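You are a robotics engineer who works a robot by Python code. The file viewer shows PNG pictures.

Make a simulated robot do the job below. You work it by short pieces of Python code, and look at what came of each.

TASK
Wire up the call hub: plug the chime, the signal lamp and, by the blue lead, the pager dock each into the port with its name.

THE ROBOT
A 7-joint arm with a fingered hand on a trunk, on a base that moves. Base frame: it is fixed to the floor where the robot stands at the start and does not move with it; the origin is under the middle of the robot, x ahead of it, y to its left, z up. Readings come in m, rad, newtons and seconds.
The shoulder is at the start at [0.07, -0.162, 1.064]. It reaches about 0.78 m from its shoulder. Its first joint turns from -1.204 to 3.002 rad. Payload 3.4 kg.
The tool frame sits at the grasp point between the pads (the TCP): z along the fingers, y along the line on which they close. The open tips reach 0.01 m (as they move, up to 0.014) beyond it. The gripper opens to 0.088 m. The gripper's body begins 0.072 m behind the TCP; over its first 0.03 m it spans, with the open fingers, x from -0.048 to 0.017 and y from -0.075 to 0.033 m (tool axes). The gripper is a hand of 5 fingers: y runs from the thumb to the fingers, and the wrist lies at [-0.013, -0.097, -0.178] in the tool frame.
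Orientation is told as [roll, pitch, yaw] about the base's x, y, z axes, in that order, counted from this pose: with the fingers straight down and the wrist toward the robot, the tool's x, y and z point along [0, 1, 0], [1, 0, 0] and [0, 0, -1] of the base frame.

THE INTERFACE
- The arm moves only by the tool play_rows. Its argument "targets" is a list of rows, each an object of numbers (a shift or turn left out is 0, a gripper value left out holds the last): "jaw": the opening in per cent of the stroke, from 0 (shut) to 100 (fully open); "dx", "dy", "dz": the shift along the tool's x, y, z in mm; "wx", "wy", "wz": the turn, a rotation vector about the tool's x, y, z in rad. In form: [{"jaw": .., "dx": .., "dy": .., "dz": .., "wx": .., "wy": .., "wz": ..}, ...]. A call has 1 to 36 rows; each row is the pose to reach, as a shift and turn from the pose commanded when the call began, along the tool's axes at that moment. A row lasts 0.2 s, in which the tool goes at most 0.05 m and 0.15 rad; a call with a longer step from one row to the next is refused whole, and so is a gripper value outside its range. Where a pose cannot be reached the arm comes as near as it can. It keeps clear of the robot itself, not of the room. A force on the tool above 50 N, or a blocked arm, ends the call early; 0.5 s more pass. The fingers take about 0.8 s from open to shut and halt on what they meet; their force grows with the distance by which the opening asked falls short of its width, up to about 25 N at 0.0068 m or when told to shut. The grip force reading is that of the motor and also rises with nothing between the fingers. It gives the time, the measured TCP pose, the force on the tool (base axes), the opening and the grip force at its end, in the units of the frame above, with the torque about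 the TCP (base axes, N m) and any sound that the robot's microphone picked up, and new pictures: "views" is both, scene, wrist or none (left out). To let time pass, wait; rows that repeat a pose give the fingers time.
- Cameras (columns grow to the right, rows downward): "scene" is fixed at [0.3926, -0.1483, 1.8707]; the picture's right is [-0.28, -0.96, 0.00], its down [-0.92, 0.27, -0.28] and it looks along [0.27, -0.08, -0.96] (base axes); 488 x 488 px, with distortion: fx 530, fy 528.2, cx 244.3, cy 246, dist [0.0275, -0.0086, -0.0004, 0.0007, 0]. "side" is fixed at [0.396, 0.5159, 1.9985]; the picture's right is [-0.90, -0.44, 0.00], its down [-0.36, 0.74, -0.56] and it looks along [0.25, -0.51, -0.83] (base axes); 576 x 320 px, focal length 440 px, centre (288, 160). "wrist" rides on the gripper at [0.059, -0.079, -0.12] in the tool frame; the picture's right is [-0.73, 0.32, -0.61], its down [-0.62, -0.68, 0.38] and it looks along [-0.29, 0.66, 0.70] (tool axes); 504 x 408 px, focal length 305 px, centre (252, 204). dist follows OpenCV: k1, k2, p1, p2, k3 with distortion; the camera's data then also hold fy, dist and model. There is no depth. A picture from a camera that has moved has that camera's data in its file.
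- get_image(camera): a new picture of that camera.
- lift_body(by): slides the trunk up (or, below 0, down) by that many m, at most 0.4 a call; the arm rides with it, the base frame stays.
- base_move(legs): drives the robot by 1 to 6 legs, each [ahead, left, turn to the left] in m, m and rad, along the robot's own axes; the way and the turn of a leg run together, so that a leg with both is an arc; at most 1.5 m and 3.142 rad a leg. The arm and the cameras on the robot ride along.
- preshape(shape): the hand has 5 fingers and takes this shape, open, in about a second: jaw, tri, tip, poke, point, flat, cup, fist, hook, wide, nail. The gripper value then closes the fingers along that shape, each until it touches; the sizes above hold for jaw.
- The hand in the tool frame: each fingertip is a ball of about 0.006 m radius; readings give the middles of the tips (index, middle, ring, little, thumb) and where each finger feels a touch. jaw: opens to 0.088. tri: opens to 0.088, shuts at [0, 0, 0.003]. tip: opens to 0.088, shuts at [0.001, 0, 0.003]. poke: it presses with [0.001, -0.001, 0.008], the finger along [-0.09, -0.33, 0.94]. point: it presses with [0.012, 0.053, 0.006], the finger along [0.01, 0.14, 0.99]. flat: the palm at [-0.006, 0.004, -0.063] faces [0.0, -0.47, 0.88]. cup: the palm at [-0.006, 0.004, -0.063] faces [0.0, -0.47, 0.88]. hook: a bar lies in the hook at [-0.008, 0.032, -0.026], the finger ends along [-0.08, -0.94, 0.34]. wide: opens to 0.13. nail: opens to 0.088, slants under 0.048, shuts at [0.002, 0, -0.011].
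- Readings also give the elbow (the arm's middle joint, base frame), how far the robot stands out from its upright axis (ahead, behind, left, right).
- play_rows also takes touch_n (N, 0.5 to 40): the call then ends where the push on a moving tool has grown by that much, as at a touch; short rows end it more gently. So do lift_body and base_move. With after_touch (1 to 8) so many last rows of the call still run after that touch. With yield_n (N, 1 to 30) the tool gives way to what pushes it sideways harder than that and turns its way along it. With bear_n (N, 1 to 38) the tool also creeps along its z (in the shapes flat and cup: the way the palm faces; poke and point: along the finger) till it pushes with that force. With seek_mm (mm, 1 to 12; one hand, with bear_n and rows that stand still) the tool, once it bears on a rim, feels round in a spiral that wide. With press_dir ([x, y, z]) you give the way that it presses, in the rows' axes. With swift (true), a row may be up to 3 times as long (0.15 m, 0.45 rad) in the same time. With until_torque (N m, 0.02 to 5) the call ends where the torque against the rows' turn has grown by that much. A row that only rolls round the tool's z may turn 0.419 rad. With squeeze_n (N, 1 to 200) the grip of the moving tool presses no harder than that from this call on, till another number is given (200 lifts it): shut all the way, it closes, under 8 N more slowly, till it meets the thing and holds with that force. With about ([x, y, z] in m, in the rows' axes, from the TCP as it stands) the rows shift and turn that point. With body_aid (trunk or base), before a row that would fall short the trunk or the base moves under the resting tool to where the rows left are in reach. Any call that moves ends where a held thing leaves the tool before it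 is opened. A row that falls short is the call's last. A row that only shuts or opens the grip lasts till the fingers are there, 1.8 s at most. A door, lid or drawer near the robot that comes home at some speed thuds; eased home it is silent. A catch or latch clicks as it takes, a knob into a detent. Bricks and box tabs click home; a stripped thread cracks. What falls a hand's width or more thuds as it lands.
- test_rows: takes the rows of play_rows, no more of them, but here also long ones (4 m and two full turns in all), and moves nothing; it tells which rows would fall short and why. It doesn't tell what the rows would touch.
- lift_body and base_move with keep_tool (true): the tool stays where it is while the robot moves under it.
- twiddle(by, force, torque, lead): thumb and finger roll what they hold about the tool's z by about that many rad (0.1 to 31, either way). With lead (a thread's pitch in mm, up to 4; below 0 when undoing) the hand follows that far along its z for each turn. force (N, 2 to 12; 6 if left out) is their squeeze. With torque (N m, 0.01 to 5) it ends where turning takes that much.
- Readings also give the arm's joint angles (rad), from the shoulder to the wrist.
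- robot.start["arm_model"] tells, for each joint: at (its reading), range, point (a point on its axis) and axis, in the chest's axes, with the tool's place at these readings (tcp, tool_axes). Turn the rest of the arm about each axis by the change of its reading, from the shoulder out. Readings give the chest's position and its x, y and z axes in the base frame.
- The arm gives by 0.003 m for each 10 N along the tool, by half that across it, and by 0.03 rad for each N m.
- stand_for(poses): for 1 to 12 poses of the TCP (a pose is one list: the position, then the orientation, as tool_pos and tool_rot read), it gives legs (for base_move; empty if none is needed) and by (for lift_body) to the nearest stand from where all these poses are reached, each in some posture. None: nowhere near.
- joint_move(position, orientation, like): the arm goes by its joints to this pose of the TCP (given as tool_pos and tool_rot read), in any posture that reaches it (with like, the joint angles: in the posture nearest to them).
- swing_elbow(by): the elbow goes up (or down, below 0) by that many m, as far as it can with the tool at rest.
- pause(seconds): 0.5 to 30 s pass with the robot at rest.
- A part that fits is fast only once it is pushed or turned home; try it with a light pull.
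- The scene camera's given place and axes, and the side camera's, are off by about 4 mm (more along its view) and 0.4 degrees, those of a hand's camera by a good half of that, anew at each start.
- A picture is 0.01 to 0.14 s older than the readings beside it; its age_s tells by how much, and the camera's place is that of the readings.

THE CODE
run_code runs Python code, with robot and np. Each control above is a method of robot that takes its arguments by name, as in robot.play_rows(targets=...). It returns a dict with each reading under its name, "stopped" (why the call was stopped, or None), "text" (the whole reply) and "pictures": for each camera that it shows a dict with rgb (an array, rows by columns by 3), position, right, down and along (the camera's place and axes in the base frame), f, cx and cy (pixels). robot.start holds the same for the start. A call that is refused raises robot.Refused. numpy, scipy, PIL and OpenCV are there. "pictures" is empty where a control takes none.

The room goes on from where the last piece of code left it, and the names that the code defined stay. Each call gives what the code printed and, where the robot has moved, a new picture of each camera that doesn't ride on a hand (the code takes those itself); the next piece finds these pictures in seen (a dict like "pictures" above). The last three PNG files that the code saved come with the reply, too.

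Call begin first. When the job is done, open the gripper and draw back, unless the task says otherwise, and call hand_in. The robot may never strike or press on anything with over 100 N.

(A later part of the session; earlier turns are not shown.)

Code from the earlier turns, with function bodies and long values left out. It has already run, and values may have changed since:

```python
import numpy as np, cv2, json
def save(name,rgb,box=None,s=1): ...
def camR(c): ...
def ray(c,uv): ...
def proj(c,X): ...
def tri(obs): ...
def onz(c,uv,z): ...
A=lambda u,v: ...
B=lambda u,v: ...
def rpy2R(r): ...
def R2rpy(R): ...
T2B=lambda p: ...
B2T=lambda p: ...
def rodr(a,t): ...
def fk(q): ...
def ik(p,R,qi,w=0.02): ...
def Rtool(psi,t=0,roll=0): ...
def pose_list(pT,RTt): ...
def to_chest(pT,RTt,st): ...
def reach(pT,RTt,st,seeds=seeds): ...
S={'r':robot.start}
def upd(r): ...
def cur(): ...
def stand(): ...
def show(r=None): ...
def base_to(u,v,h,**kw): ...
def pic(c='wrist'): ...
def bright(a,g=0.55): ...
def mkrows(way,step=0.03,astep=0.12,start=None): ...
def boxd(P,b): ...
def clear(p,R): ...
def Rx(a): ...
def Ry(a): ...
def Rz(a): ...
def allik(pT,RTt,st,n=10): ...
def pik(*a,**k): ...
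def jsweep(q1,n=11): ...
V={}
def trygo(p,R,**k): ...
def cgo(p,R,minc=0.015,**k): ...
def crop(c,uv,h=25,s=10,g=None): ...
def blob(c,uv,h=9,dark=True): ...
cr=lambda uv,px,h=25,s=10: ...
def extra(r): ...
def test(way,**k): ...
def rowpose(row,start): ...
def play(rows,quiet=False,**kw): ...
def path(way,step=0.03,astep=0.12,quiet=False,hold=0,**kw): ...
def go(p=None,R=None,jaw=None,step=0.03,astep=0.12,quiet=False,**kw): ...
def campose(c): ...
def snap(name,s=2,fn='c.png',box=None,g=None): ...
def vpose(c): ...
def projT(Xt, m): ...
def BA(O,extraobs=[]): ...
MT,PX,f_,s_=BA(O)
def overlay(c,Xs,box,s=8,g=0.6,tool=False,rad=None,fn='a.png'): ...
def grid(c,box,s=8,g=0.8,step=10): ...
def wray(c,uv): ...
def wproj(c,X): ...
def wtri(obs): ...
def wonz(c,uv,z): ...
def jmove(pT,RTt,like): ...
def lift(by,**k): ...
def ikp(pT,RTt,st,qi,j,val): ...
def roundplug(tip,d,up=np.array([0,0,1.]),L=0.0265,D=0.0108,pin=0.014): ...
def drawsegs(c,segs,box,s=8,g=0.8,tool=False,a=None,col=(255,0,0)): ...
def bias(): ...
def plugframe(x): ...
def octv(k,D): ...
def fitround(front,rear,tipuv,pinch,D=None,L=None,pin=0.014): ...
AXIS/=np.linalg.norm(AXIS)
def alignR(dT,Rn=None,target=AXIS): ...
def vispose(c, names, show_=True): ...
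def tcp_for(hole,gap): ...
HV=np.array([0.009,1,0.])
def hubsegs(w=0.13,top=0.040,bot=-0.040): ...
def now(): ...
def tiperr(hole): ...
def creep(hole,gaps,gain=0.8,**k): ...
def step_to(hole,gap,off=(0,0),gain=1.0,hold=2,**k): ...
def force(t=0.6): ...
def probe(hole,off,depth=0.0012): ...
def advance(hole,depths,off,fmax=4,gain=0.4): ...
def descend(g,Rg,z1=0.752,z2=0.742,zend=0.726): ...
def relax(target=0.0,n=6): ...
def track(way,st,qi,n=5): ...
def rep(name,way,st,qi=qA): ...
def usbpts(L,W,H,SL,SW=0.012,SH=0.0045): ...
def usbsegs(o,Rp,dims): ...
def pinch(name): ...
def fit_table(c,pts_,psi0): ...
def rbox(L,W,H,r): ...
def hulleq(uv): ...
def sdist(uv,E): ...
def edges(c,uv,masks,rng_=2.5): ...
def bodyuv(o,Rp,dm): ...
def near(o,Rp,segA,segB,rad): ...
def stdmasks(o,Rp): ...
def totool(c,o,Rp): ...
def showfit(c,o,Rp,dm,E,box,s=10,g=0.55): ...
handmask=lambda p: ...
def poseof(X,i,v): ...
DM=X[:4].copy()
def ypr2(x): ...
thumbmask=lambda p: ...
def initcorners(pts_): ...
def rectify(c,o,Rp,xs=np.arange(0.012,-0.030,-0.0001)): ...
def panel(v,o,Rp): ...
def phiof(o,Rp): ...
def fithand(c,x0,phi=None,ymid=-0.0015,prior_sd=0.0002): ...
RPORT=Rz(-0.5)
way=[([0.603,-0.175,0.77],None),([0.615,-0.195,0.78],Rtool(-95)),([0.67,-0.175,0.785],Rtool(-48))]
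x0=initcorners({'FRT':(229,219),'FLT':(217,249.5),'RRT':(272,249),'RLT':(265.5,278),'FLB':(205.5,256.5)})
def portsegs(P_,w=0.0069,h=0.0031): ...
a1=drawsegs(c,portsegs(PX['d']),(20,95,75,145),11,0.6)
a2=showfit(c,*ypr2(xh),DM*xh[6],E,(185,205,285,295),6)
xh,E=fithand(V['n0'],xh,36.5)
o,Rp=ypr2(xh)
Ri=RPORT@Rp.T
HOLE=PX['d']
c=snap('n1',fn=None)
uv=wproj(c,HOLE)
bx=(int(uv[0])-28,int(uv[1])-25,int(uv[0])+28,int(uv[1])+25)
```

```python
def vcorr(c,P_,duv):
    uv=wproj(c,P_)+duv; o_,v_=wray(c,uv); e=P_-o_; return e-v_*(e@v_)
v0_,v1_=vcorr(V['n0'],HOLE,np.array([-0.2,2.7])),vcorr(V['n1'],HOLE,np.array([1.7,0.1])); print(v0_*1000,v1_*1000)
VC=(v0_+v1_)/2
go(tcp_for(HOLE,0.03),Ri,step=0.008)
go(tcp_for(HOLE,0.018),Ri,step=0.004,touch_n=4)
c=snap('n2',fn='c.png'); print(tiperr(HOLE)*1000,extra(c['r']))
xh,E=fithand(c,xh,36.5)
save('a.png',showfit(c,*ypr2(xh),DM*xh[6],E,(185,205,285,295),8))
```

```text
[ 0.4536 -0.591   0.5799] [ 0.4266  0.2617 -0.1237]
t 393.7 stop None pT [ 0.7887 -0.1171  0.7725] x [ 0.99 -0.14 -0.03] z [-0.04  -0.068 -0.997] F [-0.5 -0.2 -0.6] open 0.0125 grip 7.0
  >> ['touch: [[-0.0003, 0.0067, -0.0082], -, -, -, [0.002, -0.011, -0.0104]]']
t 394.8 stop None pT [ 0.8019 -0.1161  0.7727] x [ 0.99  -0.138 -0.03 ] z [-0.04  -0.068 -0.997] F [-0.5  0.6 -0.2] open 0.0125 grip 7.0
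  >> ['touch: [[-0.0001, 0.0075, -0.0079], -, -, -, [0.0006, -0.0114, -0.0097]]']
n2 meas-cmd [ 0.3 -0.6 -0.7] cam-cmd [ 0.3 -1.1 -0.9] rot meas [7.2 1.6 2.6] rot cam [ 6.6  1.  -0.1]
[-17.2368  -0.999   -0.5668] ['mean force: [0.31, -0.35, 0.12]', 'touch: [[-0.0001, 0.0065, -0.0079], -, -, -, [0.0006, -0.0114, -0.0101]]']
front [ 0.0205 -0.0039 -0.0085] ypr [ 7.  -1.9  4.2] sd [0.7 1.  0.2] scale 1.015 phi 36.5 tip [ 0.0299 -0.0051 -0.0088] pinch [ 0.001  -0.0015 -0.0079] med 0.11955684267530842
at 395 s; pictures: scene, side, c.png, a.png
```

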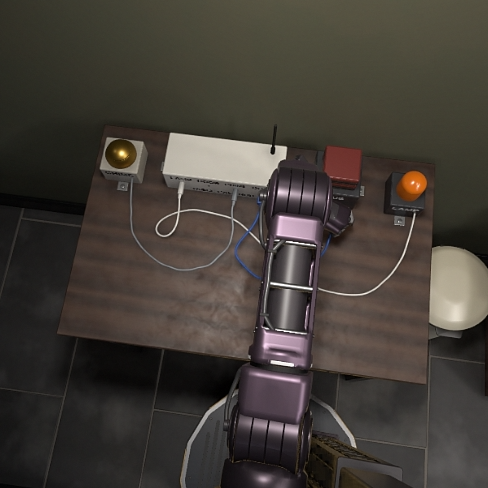

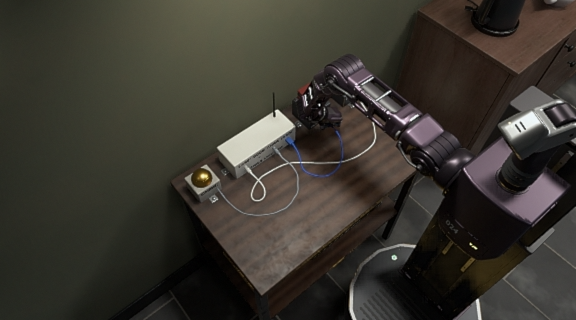

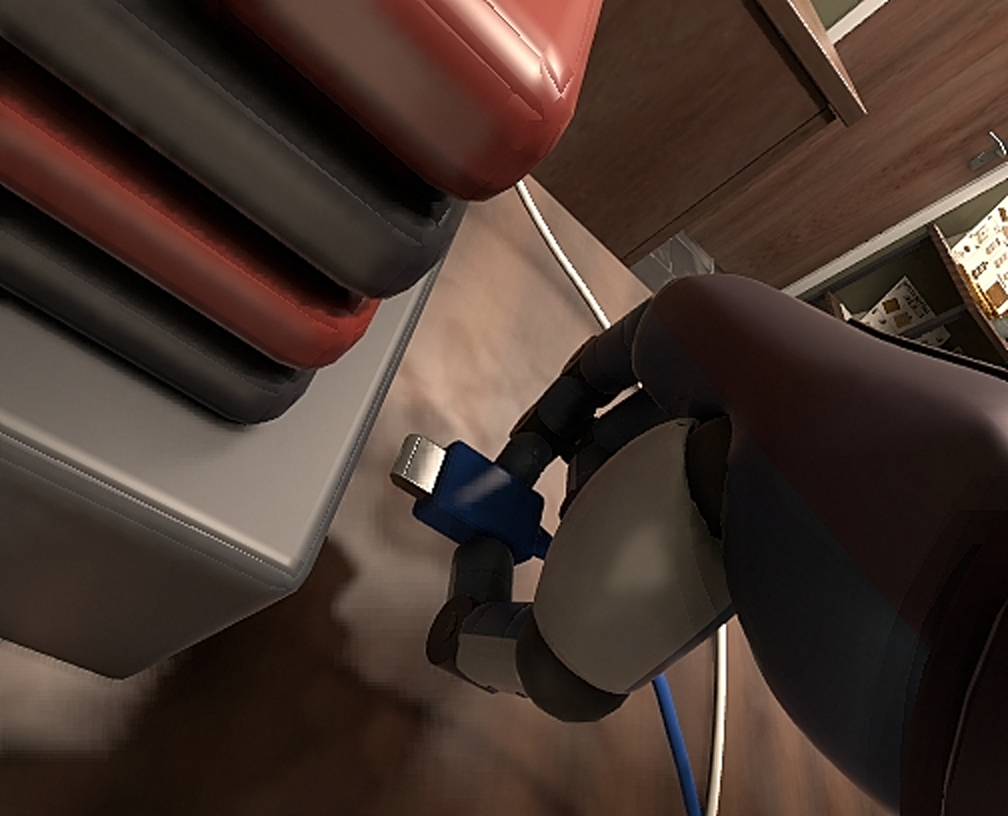

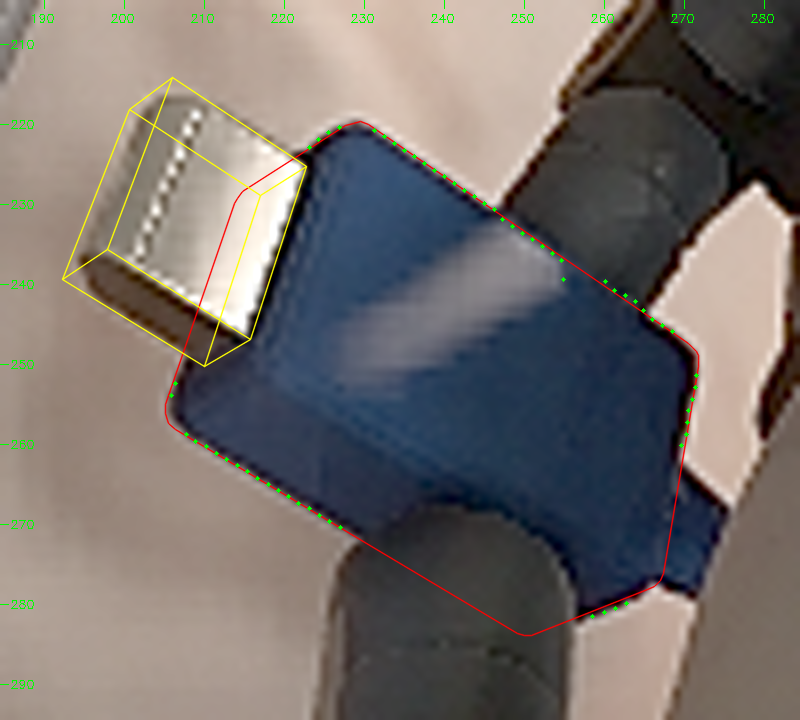

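```python
o,Rp=ypr2(xh); tipT=o+Rp[:,0]*0.0095; off=(0.0,0.0)
for gp in (0.012,0.008,0.004,0.002):
    step_to(HOLE,gp,off,gain=0.8); print((tiperr(HOLE)*1000).round(1),force().round(1))
step_to(HOLE,0.001,off,gain=0.6)
advance(HOLE,[0.0005,0.002,0.003,0.004],off,fmax=4.5)
c=snap('n3',fn='a.png'); print(extra(c['r']))
```

```text
[-11.5  -0.3   0.1] [ 0.   0.1 -0.2]
[-7.9  0.3 -1.3] [ 0.1  0.2 -0.1]
[-5.6  0.1  0.8] [-0.   0.1 -0.2]
[-1.2  0.3  0.6] [-0.2  0.1 -0.1]
depth 0.0005 err [ 1.2 -0.1 -0.4] F [-0.5  -0.12 -0.16] 0.0126 6.7 []
depth 0.002 err [ 1.6 -0.1 -0.2] F [-1.59  0.14 -0.3 ] 0.0126 6.9 []
depth 0.003 err [ 2.2 -0.8 -0.4] F [-3.8   0.42 -0.24] 0.0126 6.9 []
depth 0.004 err [3.8 0.1 0.4] F [-4.15  0.29  0.27] 0.0126 7.4 []
n3 meas-cmd [-1.6  0.7 -0.1] cam-cmd [-0.1 -1.9 -0.1] rot meas [ 6.   0.8 -1.3] rot cam [5.5 3.2 0.5]
['mean force: [-3.27, 1.96, 0.23]', 'touch: [[0.0007, 0.0068, -0.0091], -, -, -, [0.001, -0.0113, -0.0106]]']
at 408 s; pictures: scene, side, a.png
```

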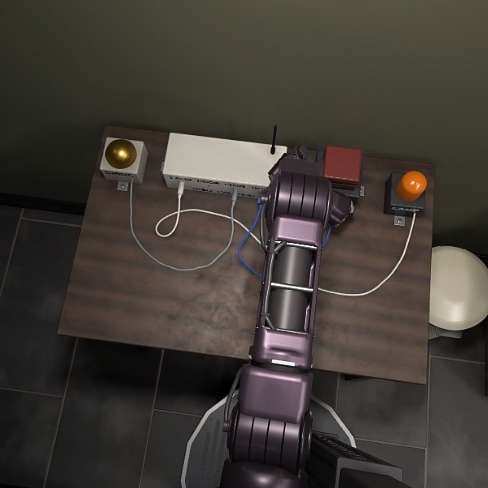

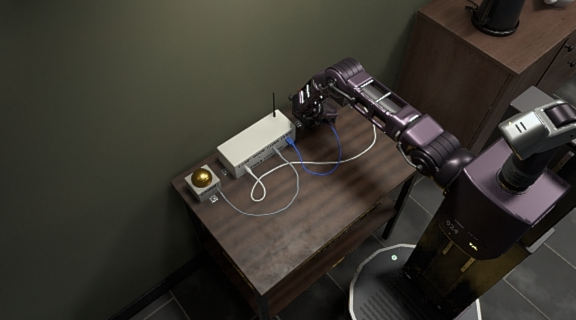

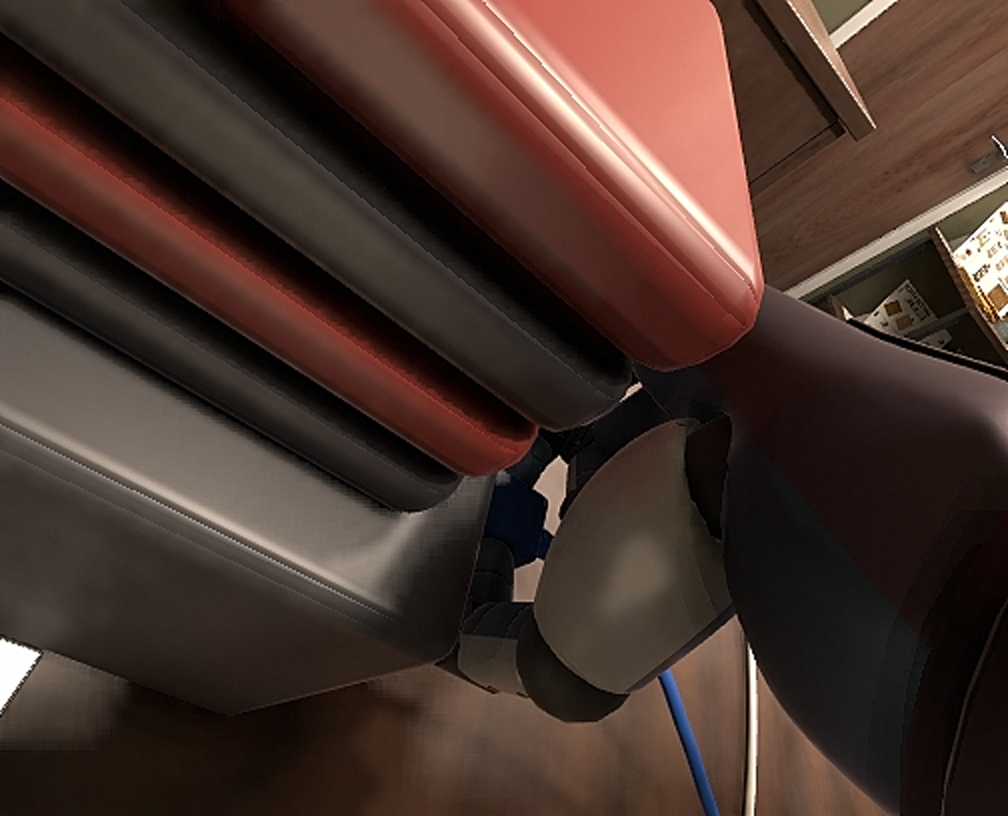

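```python
play([dict(jaw=0)]*2,squeeze_n=17)
advance(HOLE,[0.005,0.0065,0.008,0.0095,0.011,0.012],off,fmax=13)
c=snap('n4',fn='a.png'); print(extra(c['r']),c['r']['moment'])
```

```text
t 408.9 stop None pT [ 0.8253 -0.1143  0.7736] x [ 0.99  -0.137 -0.03 ] z [-0.04  -0.068 -0.997] F [ 0.9  1.6 -0.5] open 0.0107 grip 17.0
  >> ['mean force: [-1.31, 1.14, 0.24]', 'touch: [[-0.0003, 0.0071, -0.0065], -, -, -, [-0.0018, -0.0109, -0.0083]]']
depth 0.005 err [ 2.7 -0.2  0.5] F [-0.44  0.38 -0.33] 0.0107 17.1 []
depth 0.0065 err [ 4.7 -0.3 -0.6] F [-5.85  0.91  0.39] 0.0106 16.9 []
depth 0.008 err [ 6.3  0.5 -0.5] F [-8.94  1.3   0.16] 0.0103 16.9 []
depth 0.0095 err [ 8.2  0.  -0.9] F [-12.62   0.93   0.55] 0.0101 17.3 []
depth 0.011 err [12.1 -0.5 -1.1] F [-12.97   0.98  -0.57] 0.0099 17.6 ['heard: snap']
depth 0.012 err [12.1 -0.4 -1.2] F [-12.82   1.32  -1.68] 0.0099 16.7 []
n4 meas-cmd [-4.4 -0.7 -2.6] cam-cmd [-3.5 -1.6 -2.7] rot meas [6.9 6.7 0.2] rot cam [5.6 4.8 0.3]
['mean force: [-11.22, 6.69, -1.29]', 'touch: [[0.003, 0.0071, -0.0093], -, -, -, [0.0037, -0.0105, -0.01]]'] [-0.02, -0.15, 0.15]
at 418 s; pictures: scene, side, a.png
```

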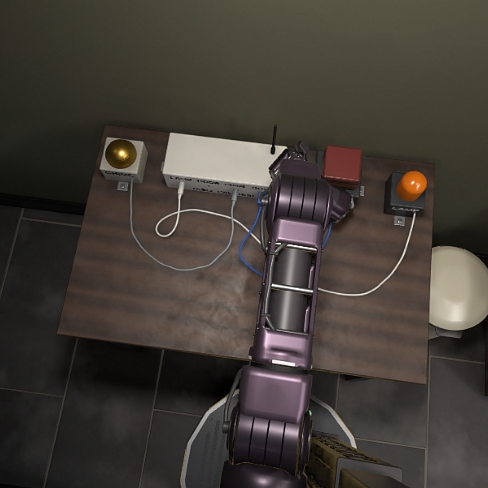

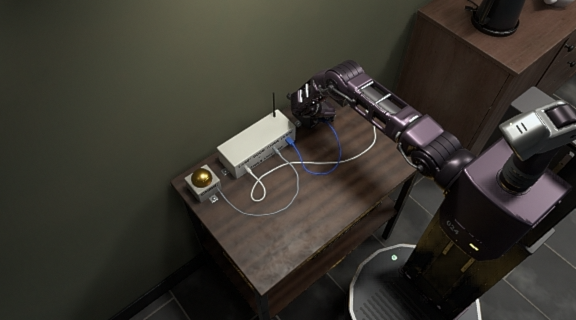

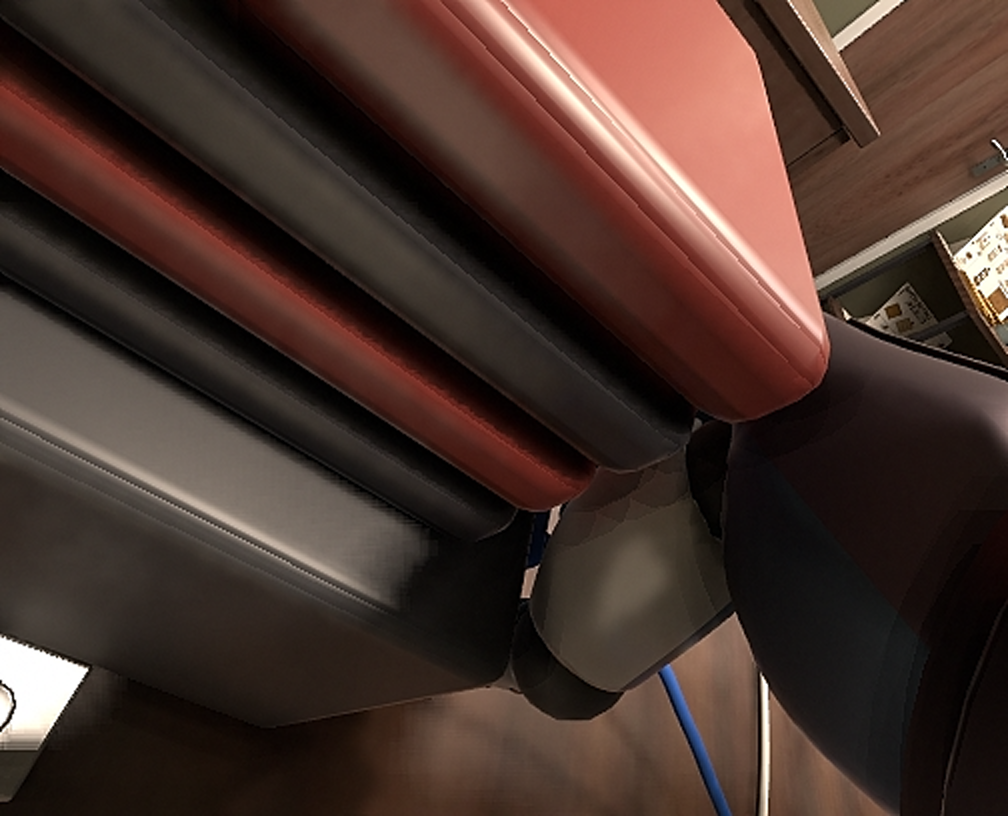

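```python
relax(2.0,8); relax(0.0,3)
play([dict(jaw=31)]*3)
p=S['cmd'][0]
path([(p+[-0.006,0,0.020],None),(p+[-0.05,0,0.04],None)],step=0.006)
go([0.76,-0.13,0.83],Rtool(0,20))
c=snap('k4',fn='c.png'); print(c['r']['joint angles'])
uv=wproj(c,HOLE); bx=(max(0,int(uv[0])-35),int(uv[1])-30,int(uv[0])+75,int(uv[1])+50)
save('a.png',showfit(c,*totool(c,HOLE,RPORT),DM,[],bx,10,0.8))
```

```text
F [-12.8    1.65  -1.79] [12.2 -0.4 -1.3]
  F [-9.21  0.94 -1.38] [11.6 -0.2 -1.3]
  F [-5.23  0.59 -1.99] [11.3  0.4 -0.6]
  F [-1.38  1.81 -2.96] [10.4  0.  -0.5]
  F [ 1.82  0.84 -2.44] [ 9.9  0.4 -0.1]
  F [ 1.94  0.53 -2.21] [ 9.9  0.3 -0.1]
  F [ 1.13  1.5  -1.83] [10.5  0.1  1.2]
  F [ 0.27  1.81 -0.79] [10.7 -0.   1.1]
t 429.2 stop None pT [ 0.8287 -0.1157  0.7753] x [ 0.99 -0.14 -0.03] z [-0.04  -0.067 -0.997] F [-0.4 -0.4 -0.4] open 0.0276 grip 0.1
  >> ['mean force: [0.24, 0.33, -0.08]']
t 432.1 stop None pT [ 0.7794 -0.1139  0.8134] x [ 0.99  -0.14  -0.028] z [-0.038 -0.069 -0.997] F [-0.1  0.1  0.4] open 0.0275 grip 0.0
t 433.4 stop None pT [ 0.7596 -0.1314  0.8296] x [ 0.94  -0.002  0.341] z [ 0.341  0.009 -0.94 ] F [0.6 0.3 0.3] open 0.0275 grip 0.0
k4 meas-cmd [-0.6 -1.5 -0.4] cam-cmd [ 0.9 -2.6 -0.5] rot meas [6.  2.1 2.4] rot cam [ 7.  -0.4  0.4]
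[-0.339, 1.993, -1.419, 2.028, -2.169, 0.565, 0.787]
at 434 s; pictures: scene, side, c.png, a.png
```

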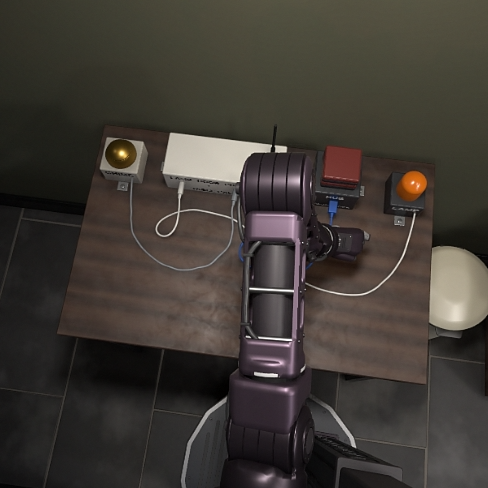

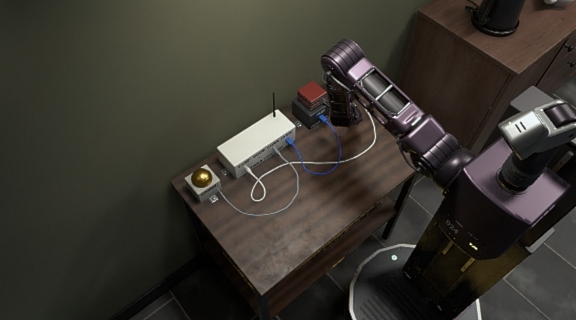

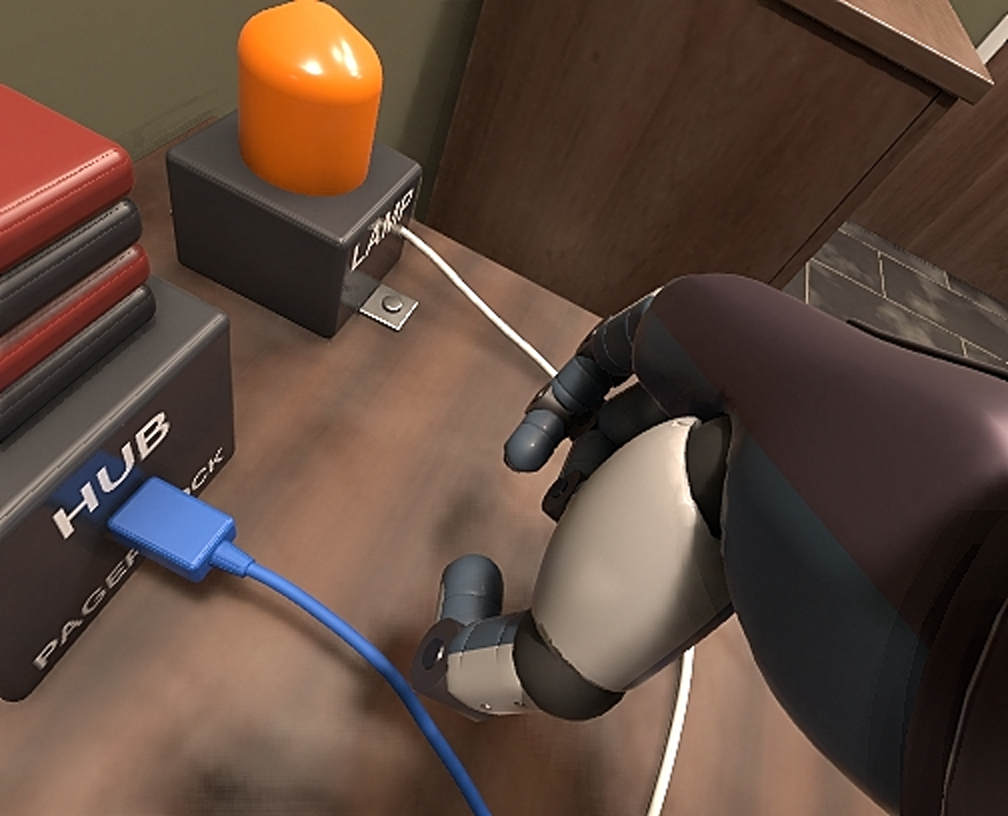

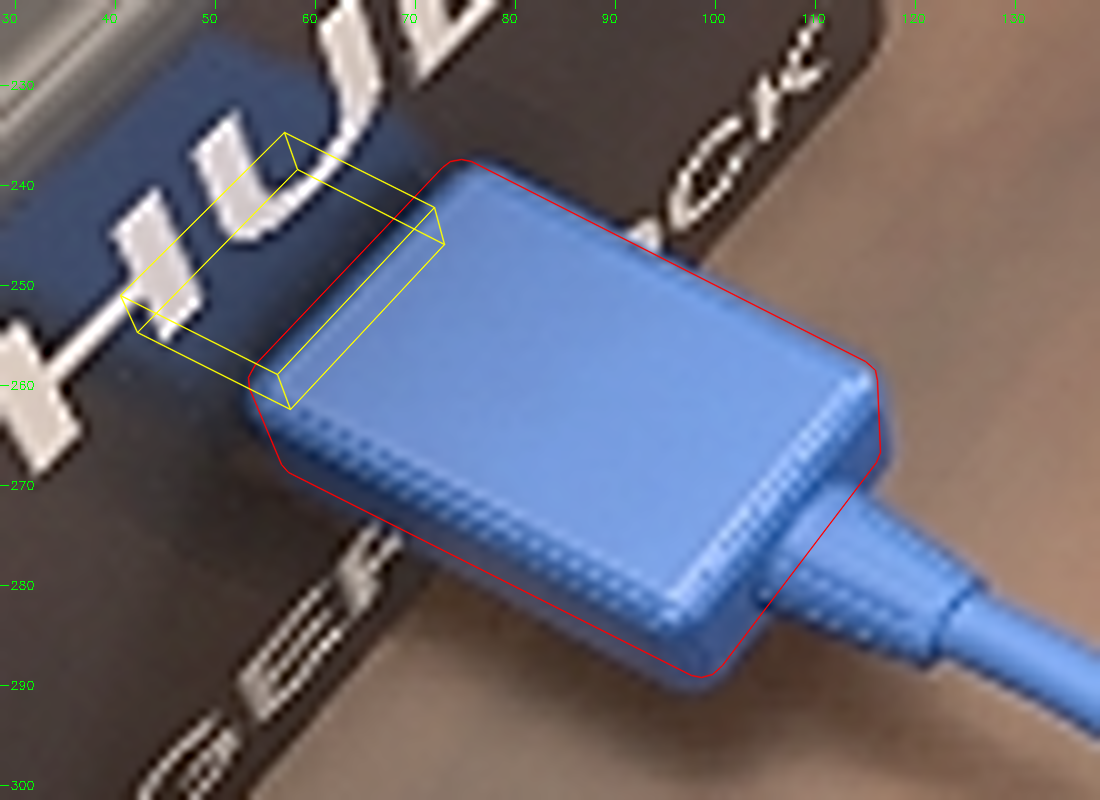

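```python
cgo([0.74,-0.10,0.88],Rtool(0,10))
ok=cgo([0.745,0.15,0.87],Rtool(-10,10)) or cgo([0.745,0.08,0.87],Rtool(-15,5))
c=snap('f0',fn='a.png'); print(c['r']['joint angles'])
segs=roundplug(PX['p1']+AXIS*0.014,AXIS,L=0.027,D=0.0106)[1:]+roundplug(PX['p3']+AXIS*0.014,AXIS,L=0.027,D=0.0106)[1:]+usbsegs(PX['p4'],RPORT,(0.027,0.017,0.0105,0.009))[:12]
print(wproj(c,np.array([PX['p1'],PX['p3'],PX['p4']])))
save('b.png',drawsegs(c,segs,(0,60,260,408),3,0.9))
```

```text
t 435.1 stop None pT [ 0.7422 -0.0999  0.8789] x [ 0.985 -0.005  0.175] z [ 0.175  0.007 -0.985] F [ 0.4 -0.  -0.4] open 0.0275 grip 0.1
t 437.4 stop None pT [0.7433 0.149  0.8697] x [ 0.97  -0.172  0.17 ] z [ 0.168 -0.025 -0.985] F [-0.8  0.1  0. ] open 0.0274 grip 0.1
f0 meas-cmd [-1.5 -1.1 -0.4] cam-cmd [-0.4 -0.8 -1.7] rot meas [ 5.5  2.6 -0. ] rot cam [5.7 4.7 0.1]
[-0.77, 2.154, -0.319, 1.567, -0.995, 1.187, 0.047]
[[-78.4254 377.6899]
 [ 66.3967 187.8327]
 [106.9385 134.5848]]
at 438 s; pictures: scene, side, a.png, b.png
```

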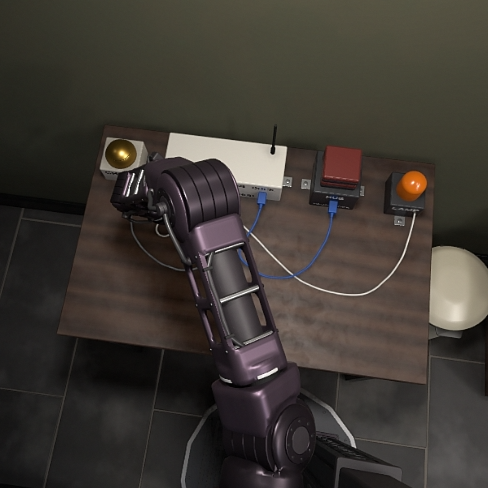

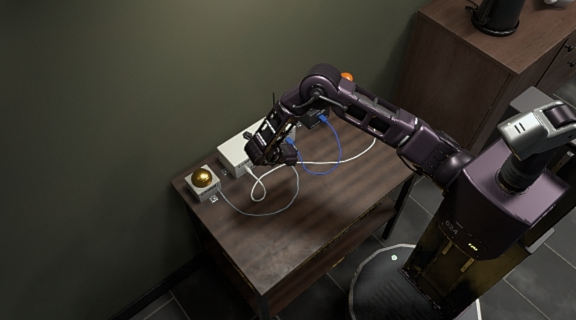

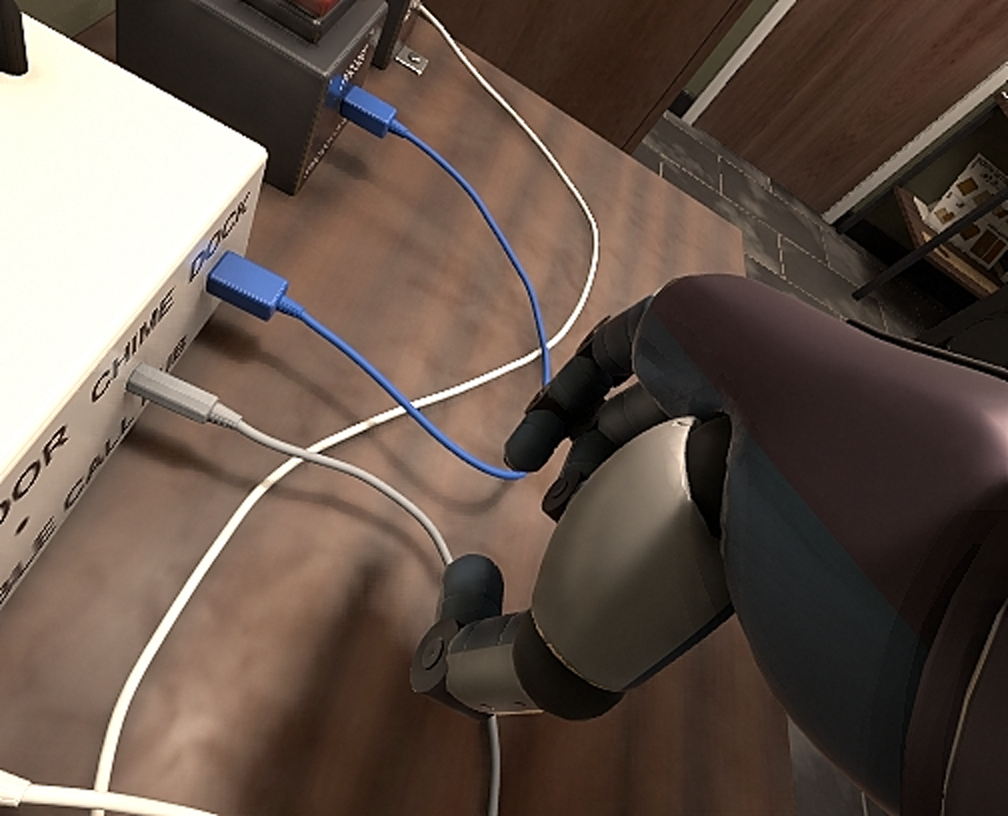

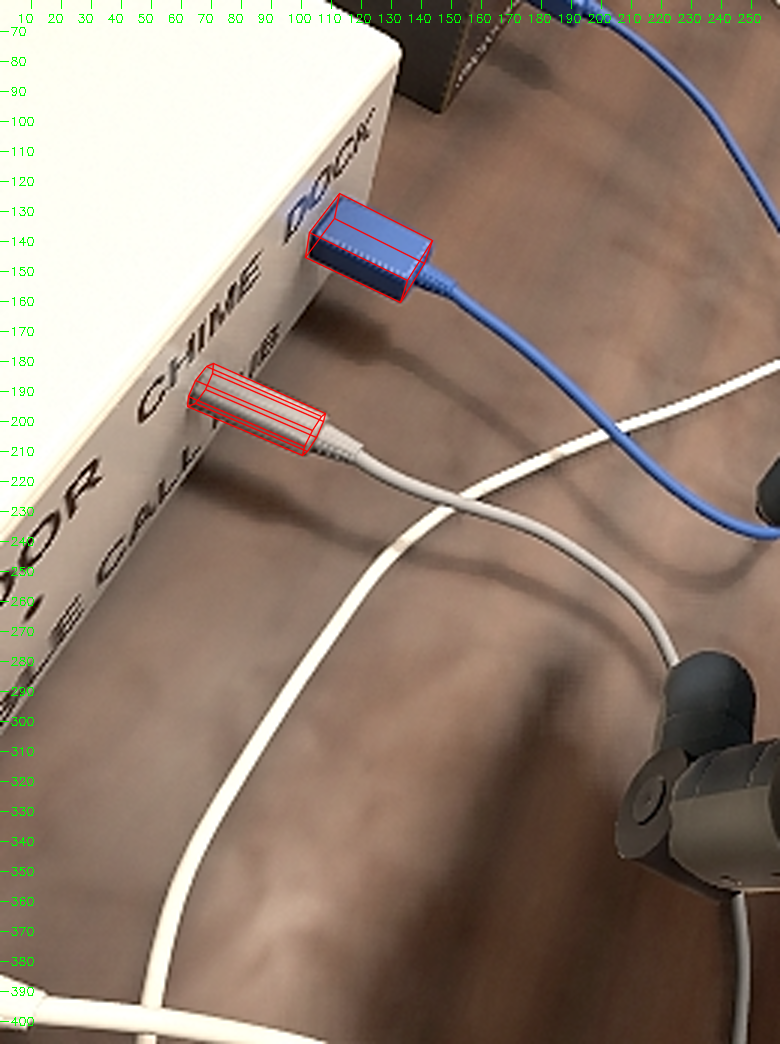

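```python
cgo([0.72,0.19,0.87],Rtool(-15,10))
c=snap('f1',fn=None)
save('b.png',drawsegs(c,segs,(0,60,260,408),3,0.9))
cgo([0.66,0.02,0.88],Rtool(-20,0))
lift(0.15)
play([dict(jaw=100)]*2,squeeze_n=200)
cgo([0.58,-0.22,1.03],Rtool(-40,0))
upd(robot.pause(seconds=3)); show(); print(extra(S['r']))
sc=pic('scene'); sd=pic('side')
save('a.png',sc['rgb'],(40,110,460,400),3)
save('c.png',sd['rgb'],(160,50,460,300),4)
```

```text
t 438.7 stop None pT [0.7189 0.1906 0.8716] x [ 0.952 -0.253  0.17 ] z [ 0.165 -0.042 -0.985] F [0.  0.  0.5] open 0.0274 grip 0.1
f1 meas-cmd [-1.2  0.6  1.4] cam-cmd [0.1 0.2 0.5] rot meas [6.  3.1 4.3] rot cam [6.2 3.5 3.1]
t 441.1 stop None pT [0.6591 0.0192 0.883 ] x [ 0.94  -0.341 -0.001] z [ 0.     0.004 -1.   ] F [-0.5  0.6 -0.1] open 0.0274 grip 0.0
t 443.5 stop None pT [0.6601 0.0197 1.031 ] x [ 0.94  -0.341 -0.001] z [-0.     0.002 -1.   ] F [ 0.5  0.1 -0.2] open 0.0274 grip 0.1
[]
t 445.1 stop None pT [0.6605 0.019  1.0316] x [ 0.94  -0.341 -0.001] z [-0.     0.002 -1.   ] F [-0.2  0.5 -0.3] open 0.0878 grip 0.2
  >> ['mean force: [0.03, 0.19, -0.08]']
t 447.6 stop None pT [ 0.5816 -0.2238  1.0299] x [ 0.77  -0.638 -0.002] z [ 0.002  0.006 -1.   ] F [-0.9 -0.1  1. ] open 0.0878 grip 0.0
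t 450.6 stop None pT [ 0.5816 -0.2241  1.0299] x [ 0.77  -0.638 -0.001] z [ 0.004  0.006 -1.   ] F [-0.  -0.9  0.6] open 0.0878 grip 0.0
['mean force: [-0.01, -0.13, -0.09]']
at 451 s; pictures: scene, side, b.png, a.png, c.png
```

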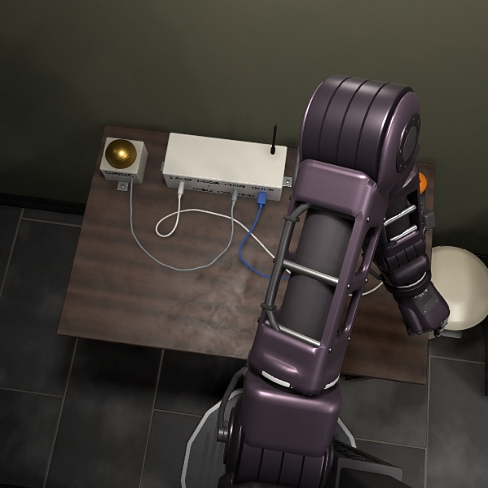

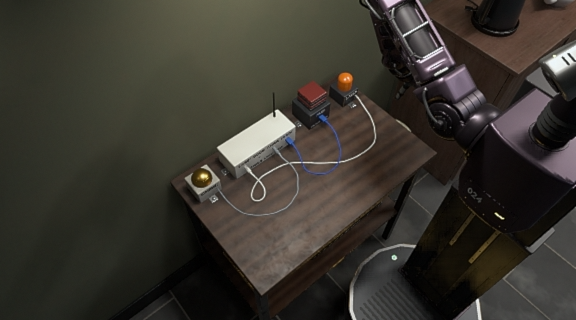

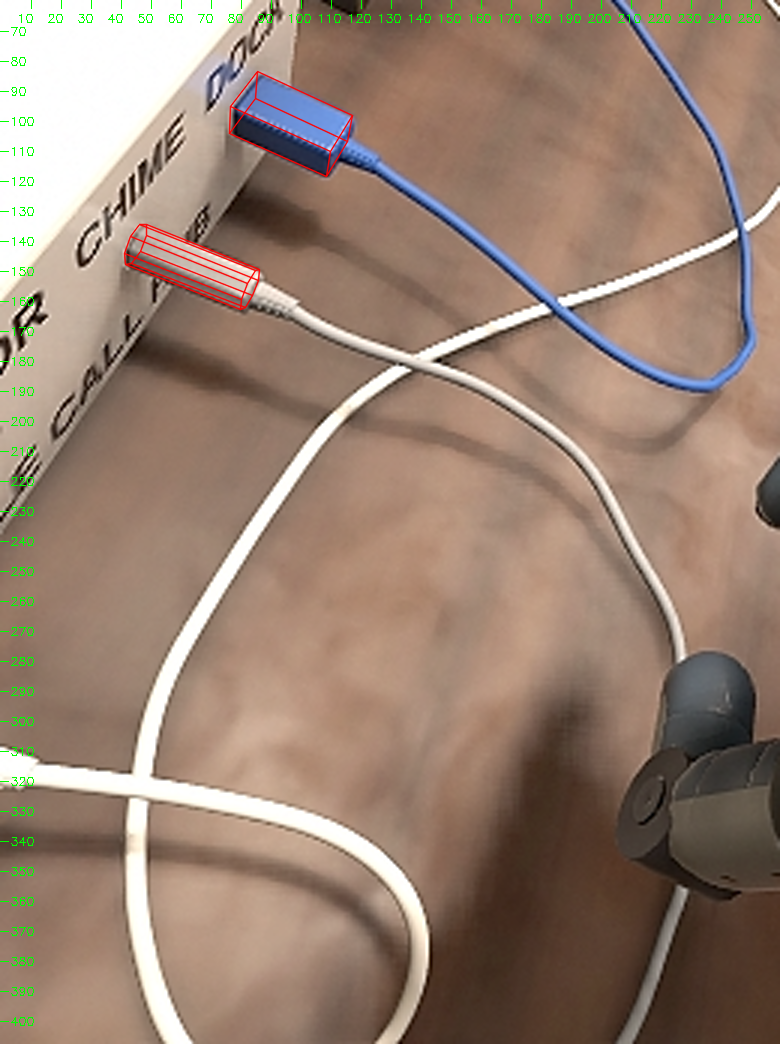

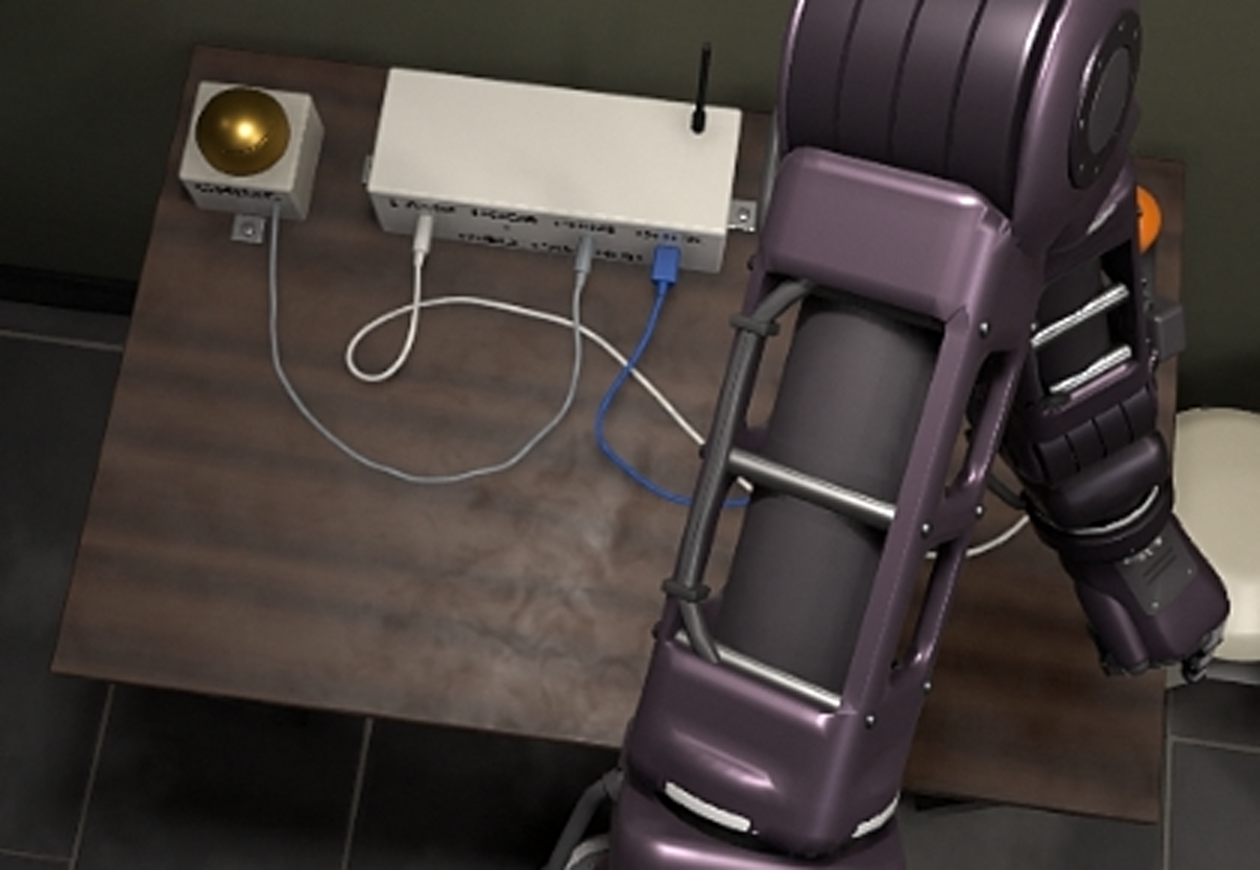

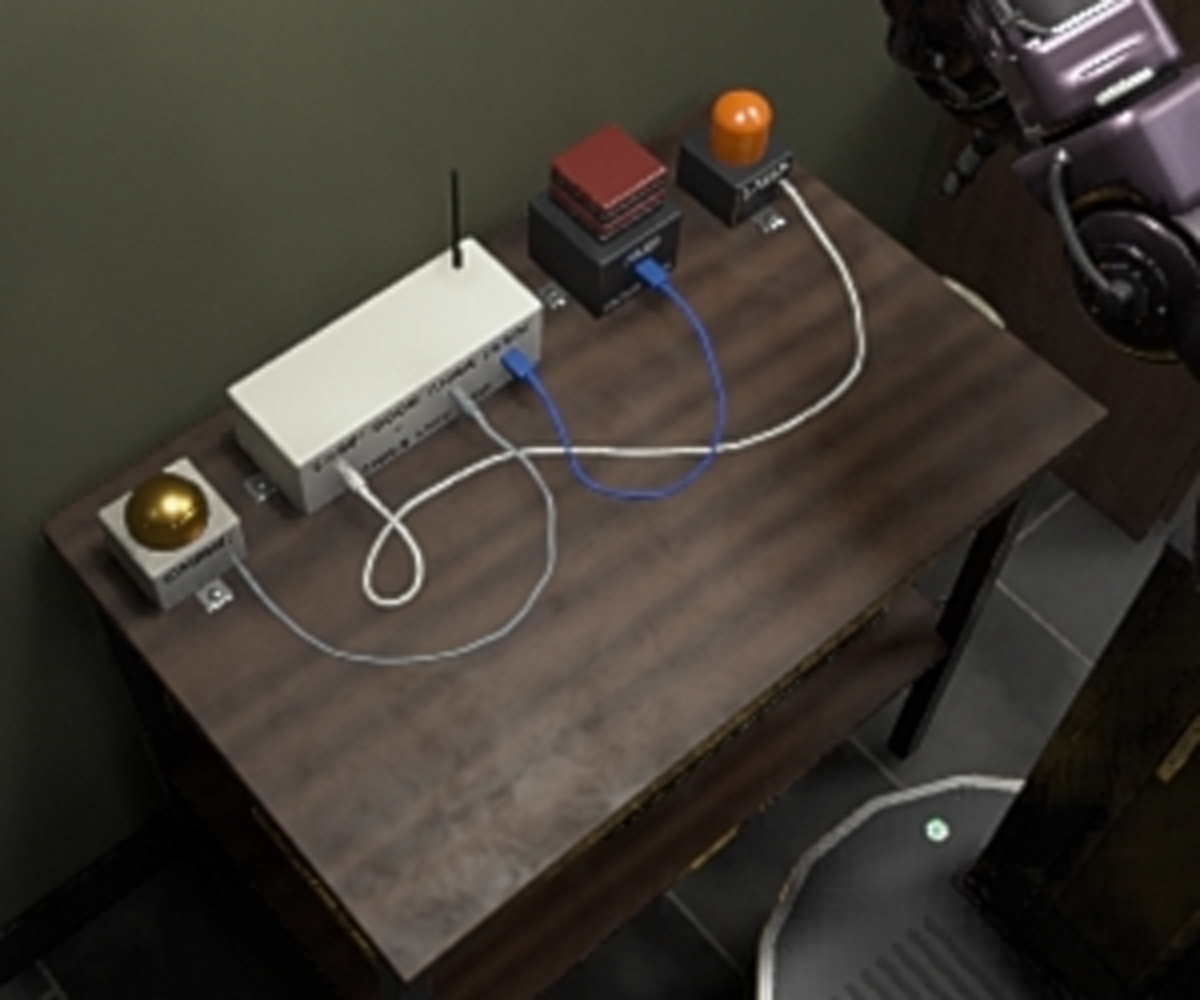

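```python
print('lamp strain relief end, just after seating',wonz(V['k1'],(132.3,294.3),0.780))
print('lamp strain relief end, now',wonz(V['f1'],(12.0,316.8),0.780))
```

```text
lamp strain relief end, just after seating [0.8153 0.2218 0.78  ]
lamp strain relief end, now [0.8137 0.2206 0.78  ]
at 451 s; pictures: none, as the robot has not moved
```

```python
cgo([0.66,-0.02,1.03],Rtool(0,0),jaw=30)
r=base_to(0.21,0.05,95); print(extra(r),stand()); S['cmd']=cur(); show()
lift(-0.13)
ok=cgo([0.76,0.205,0.845],Rtool(0,15))
c=snap('f2',fn='c.png'); pv,Rv=vispose(c,['p2'])
uv=wproj(c,PX['p1']); bx=(max(0,int(uv[0])-30),int(uv[1])-25,int(uv[0])+80,int(uv[1])+45)
save('a.png',drawsegs(c,segs,bx,10,1.3))
```

```text
t 452.8 stop None pT [ 0.6598 -0.0222  1.0311] x [ 1.     0.001 -0.002] z [-0.002  0.008 -1.   ] F [-0.7  0.   0. ] open 0.0257 grip 0.0
[] (np.float64(0.2130614409288954), np.float64(0.04853269402477914), np.float64(95.3197243913529), np.float64(1.3068))
t 454.8 stop None pT [0.6482 0.1574 1.0301] x [0.992 0.125 0.   ] z [-0.001  0.009 -1.   ] F [-0.1  0.2 -0.6] open 0.0257 grip 0.0
t 457.0 stop None pT [0.6484 0.1572 0.9011] x [0.992 0.125 0.   ] z [-0.001  0.007 -1.   ] F [-0.3  0.3  0.3] open 0.0257 grip 0.0
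[]
t 458.5 stop None pT [0.7594 0.2074 0.8455] x [ 0.967 -0.003  0.256] z [ 0.256 -0.001 -0.967] F [-0.2  0.1  0.5] open 0.0257 grip 0.0
f2 meas-cmd [-0.7  2.3  0.5] cam-cmd [-0.1  2.  -0.3] rot meas [-0.  -1.2 -1.6] rot cam [-0.6 -0.2 -3.7]
[('p2', array([-0.1,  0.7]))] corr [-0.2  0.4 -0.3  0.1  0.1  0.1] cost 0.3
at 459 s; pictures: scene, side, c.png, a.png
```

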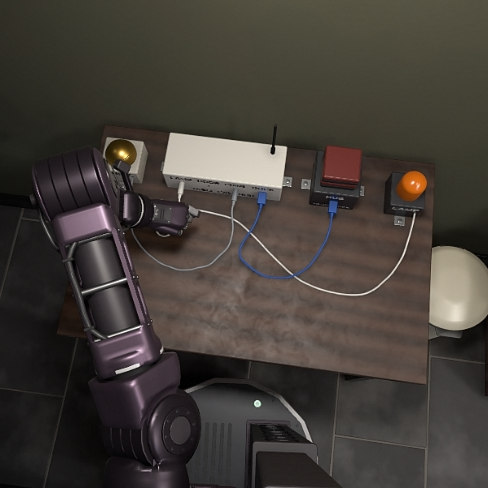

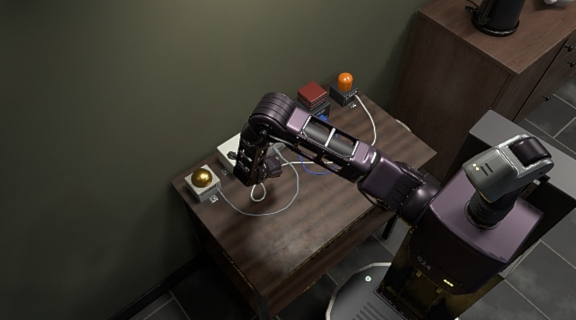

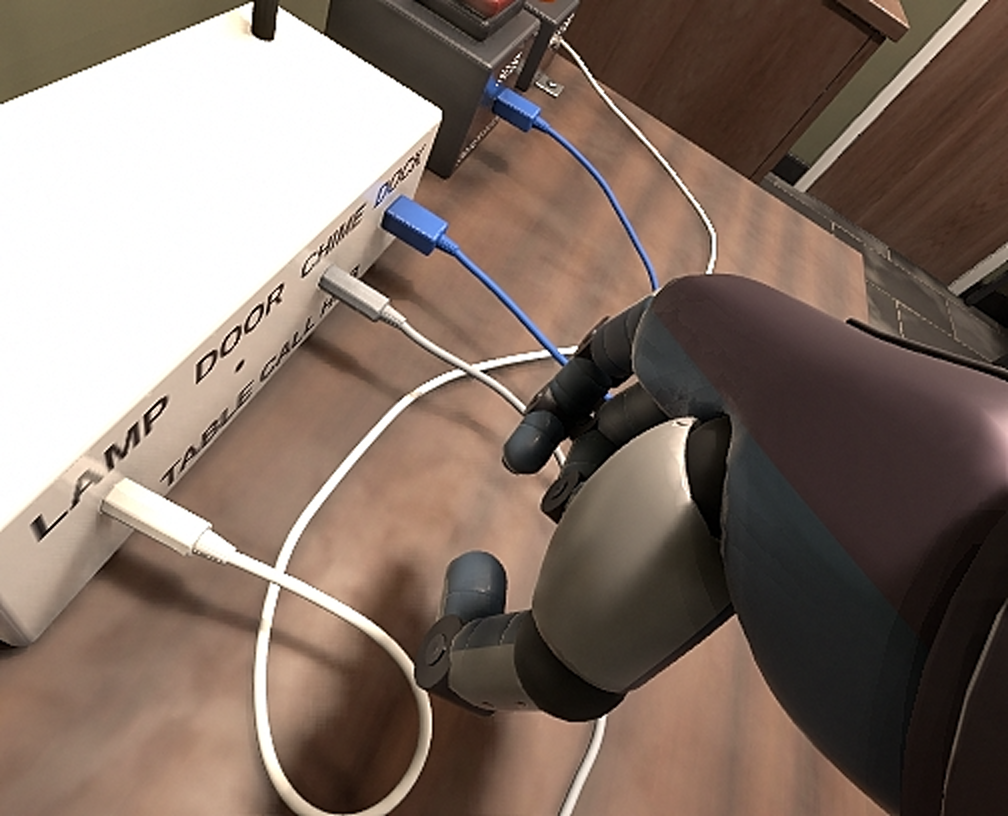

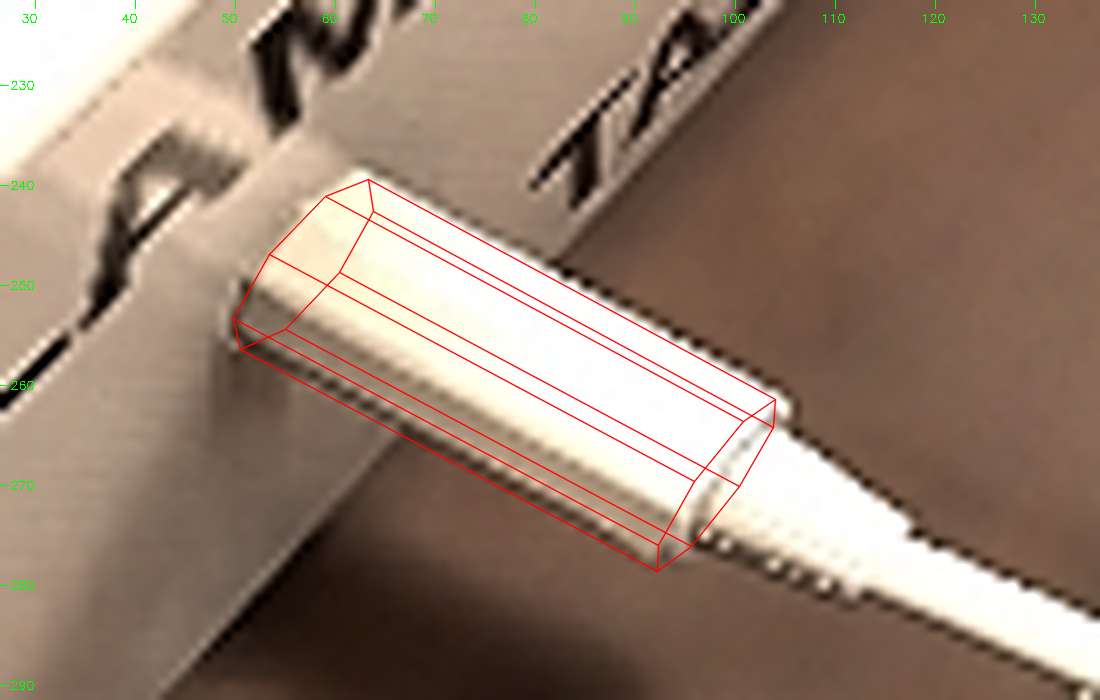

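```python
cgo([0.68,0.19,0.88],Rtool(-10,0))
lift(0.16)
play([dict(jaw=100)]*2)
cgo([0.56,0.24,1.04],Rtool(-45,0))
upd(robot.pause(seconds=2)); show(); print(extra(S['r']))
```

```text
t 460.1 stop None pT [0.6776 0.1911 0.8825] x [ 0.985 -0.172  0.001] z [ 0.001  0.002 -1.   ] F [-0.3 -0.6 -0.2] open 0.0257 grip 0.1
t 462.7 stop None pT [0.679  0.1908 1.0412] x [ 0.985 -0.172 -0.001] z [-0.001  0.    -1.   ] F [ 0.5 -0.2  1.4] open 0.0257 grip 0.1
[]
t 468.1 stop None pT [0.6784 0.1906 1.0432] x [ 0.985 -0.172 -0.001] z [-0.001  0.002 -1.   ] F [0.4 0.4 0.8] open 0.0826 grip 0.0
  >> ['mean force: [0.03, 0.06, -0.03]']
t 470.5 stop None pT [0.5576 0.2403 1.0432] x [ 0.708 -0.706 -0.003] z [-0.     0.004 -1.   ] F [-0.7  0.1 -0.7] open 0.0826 grip 0.0
t 472.5 stop None pT [0.5579 0.2402 1.0429] x [ 0.708 -0.706 -0.003] z [-0.     0.004 -1.   ] F [ 0.1 -0.7  0.1] open 0.0826 grip 0.2
['mean force: [-0.08, 0.04, -0.14]']
at 473 s; pictures: scene, side
```

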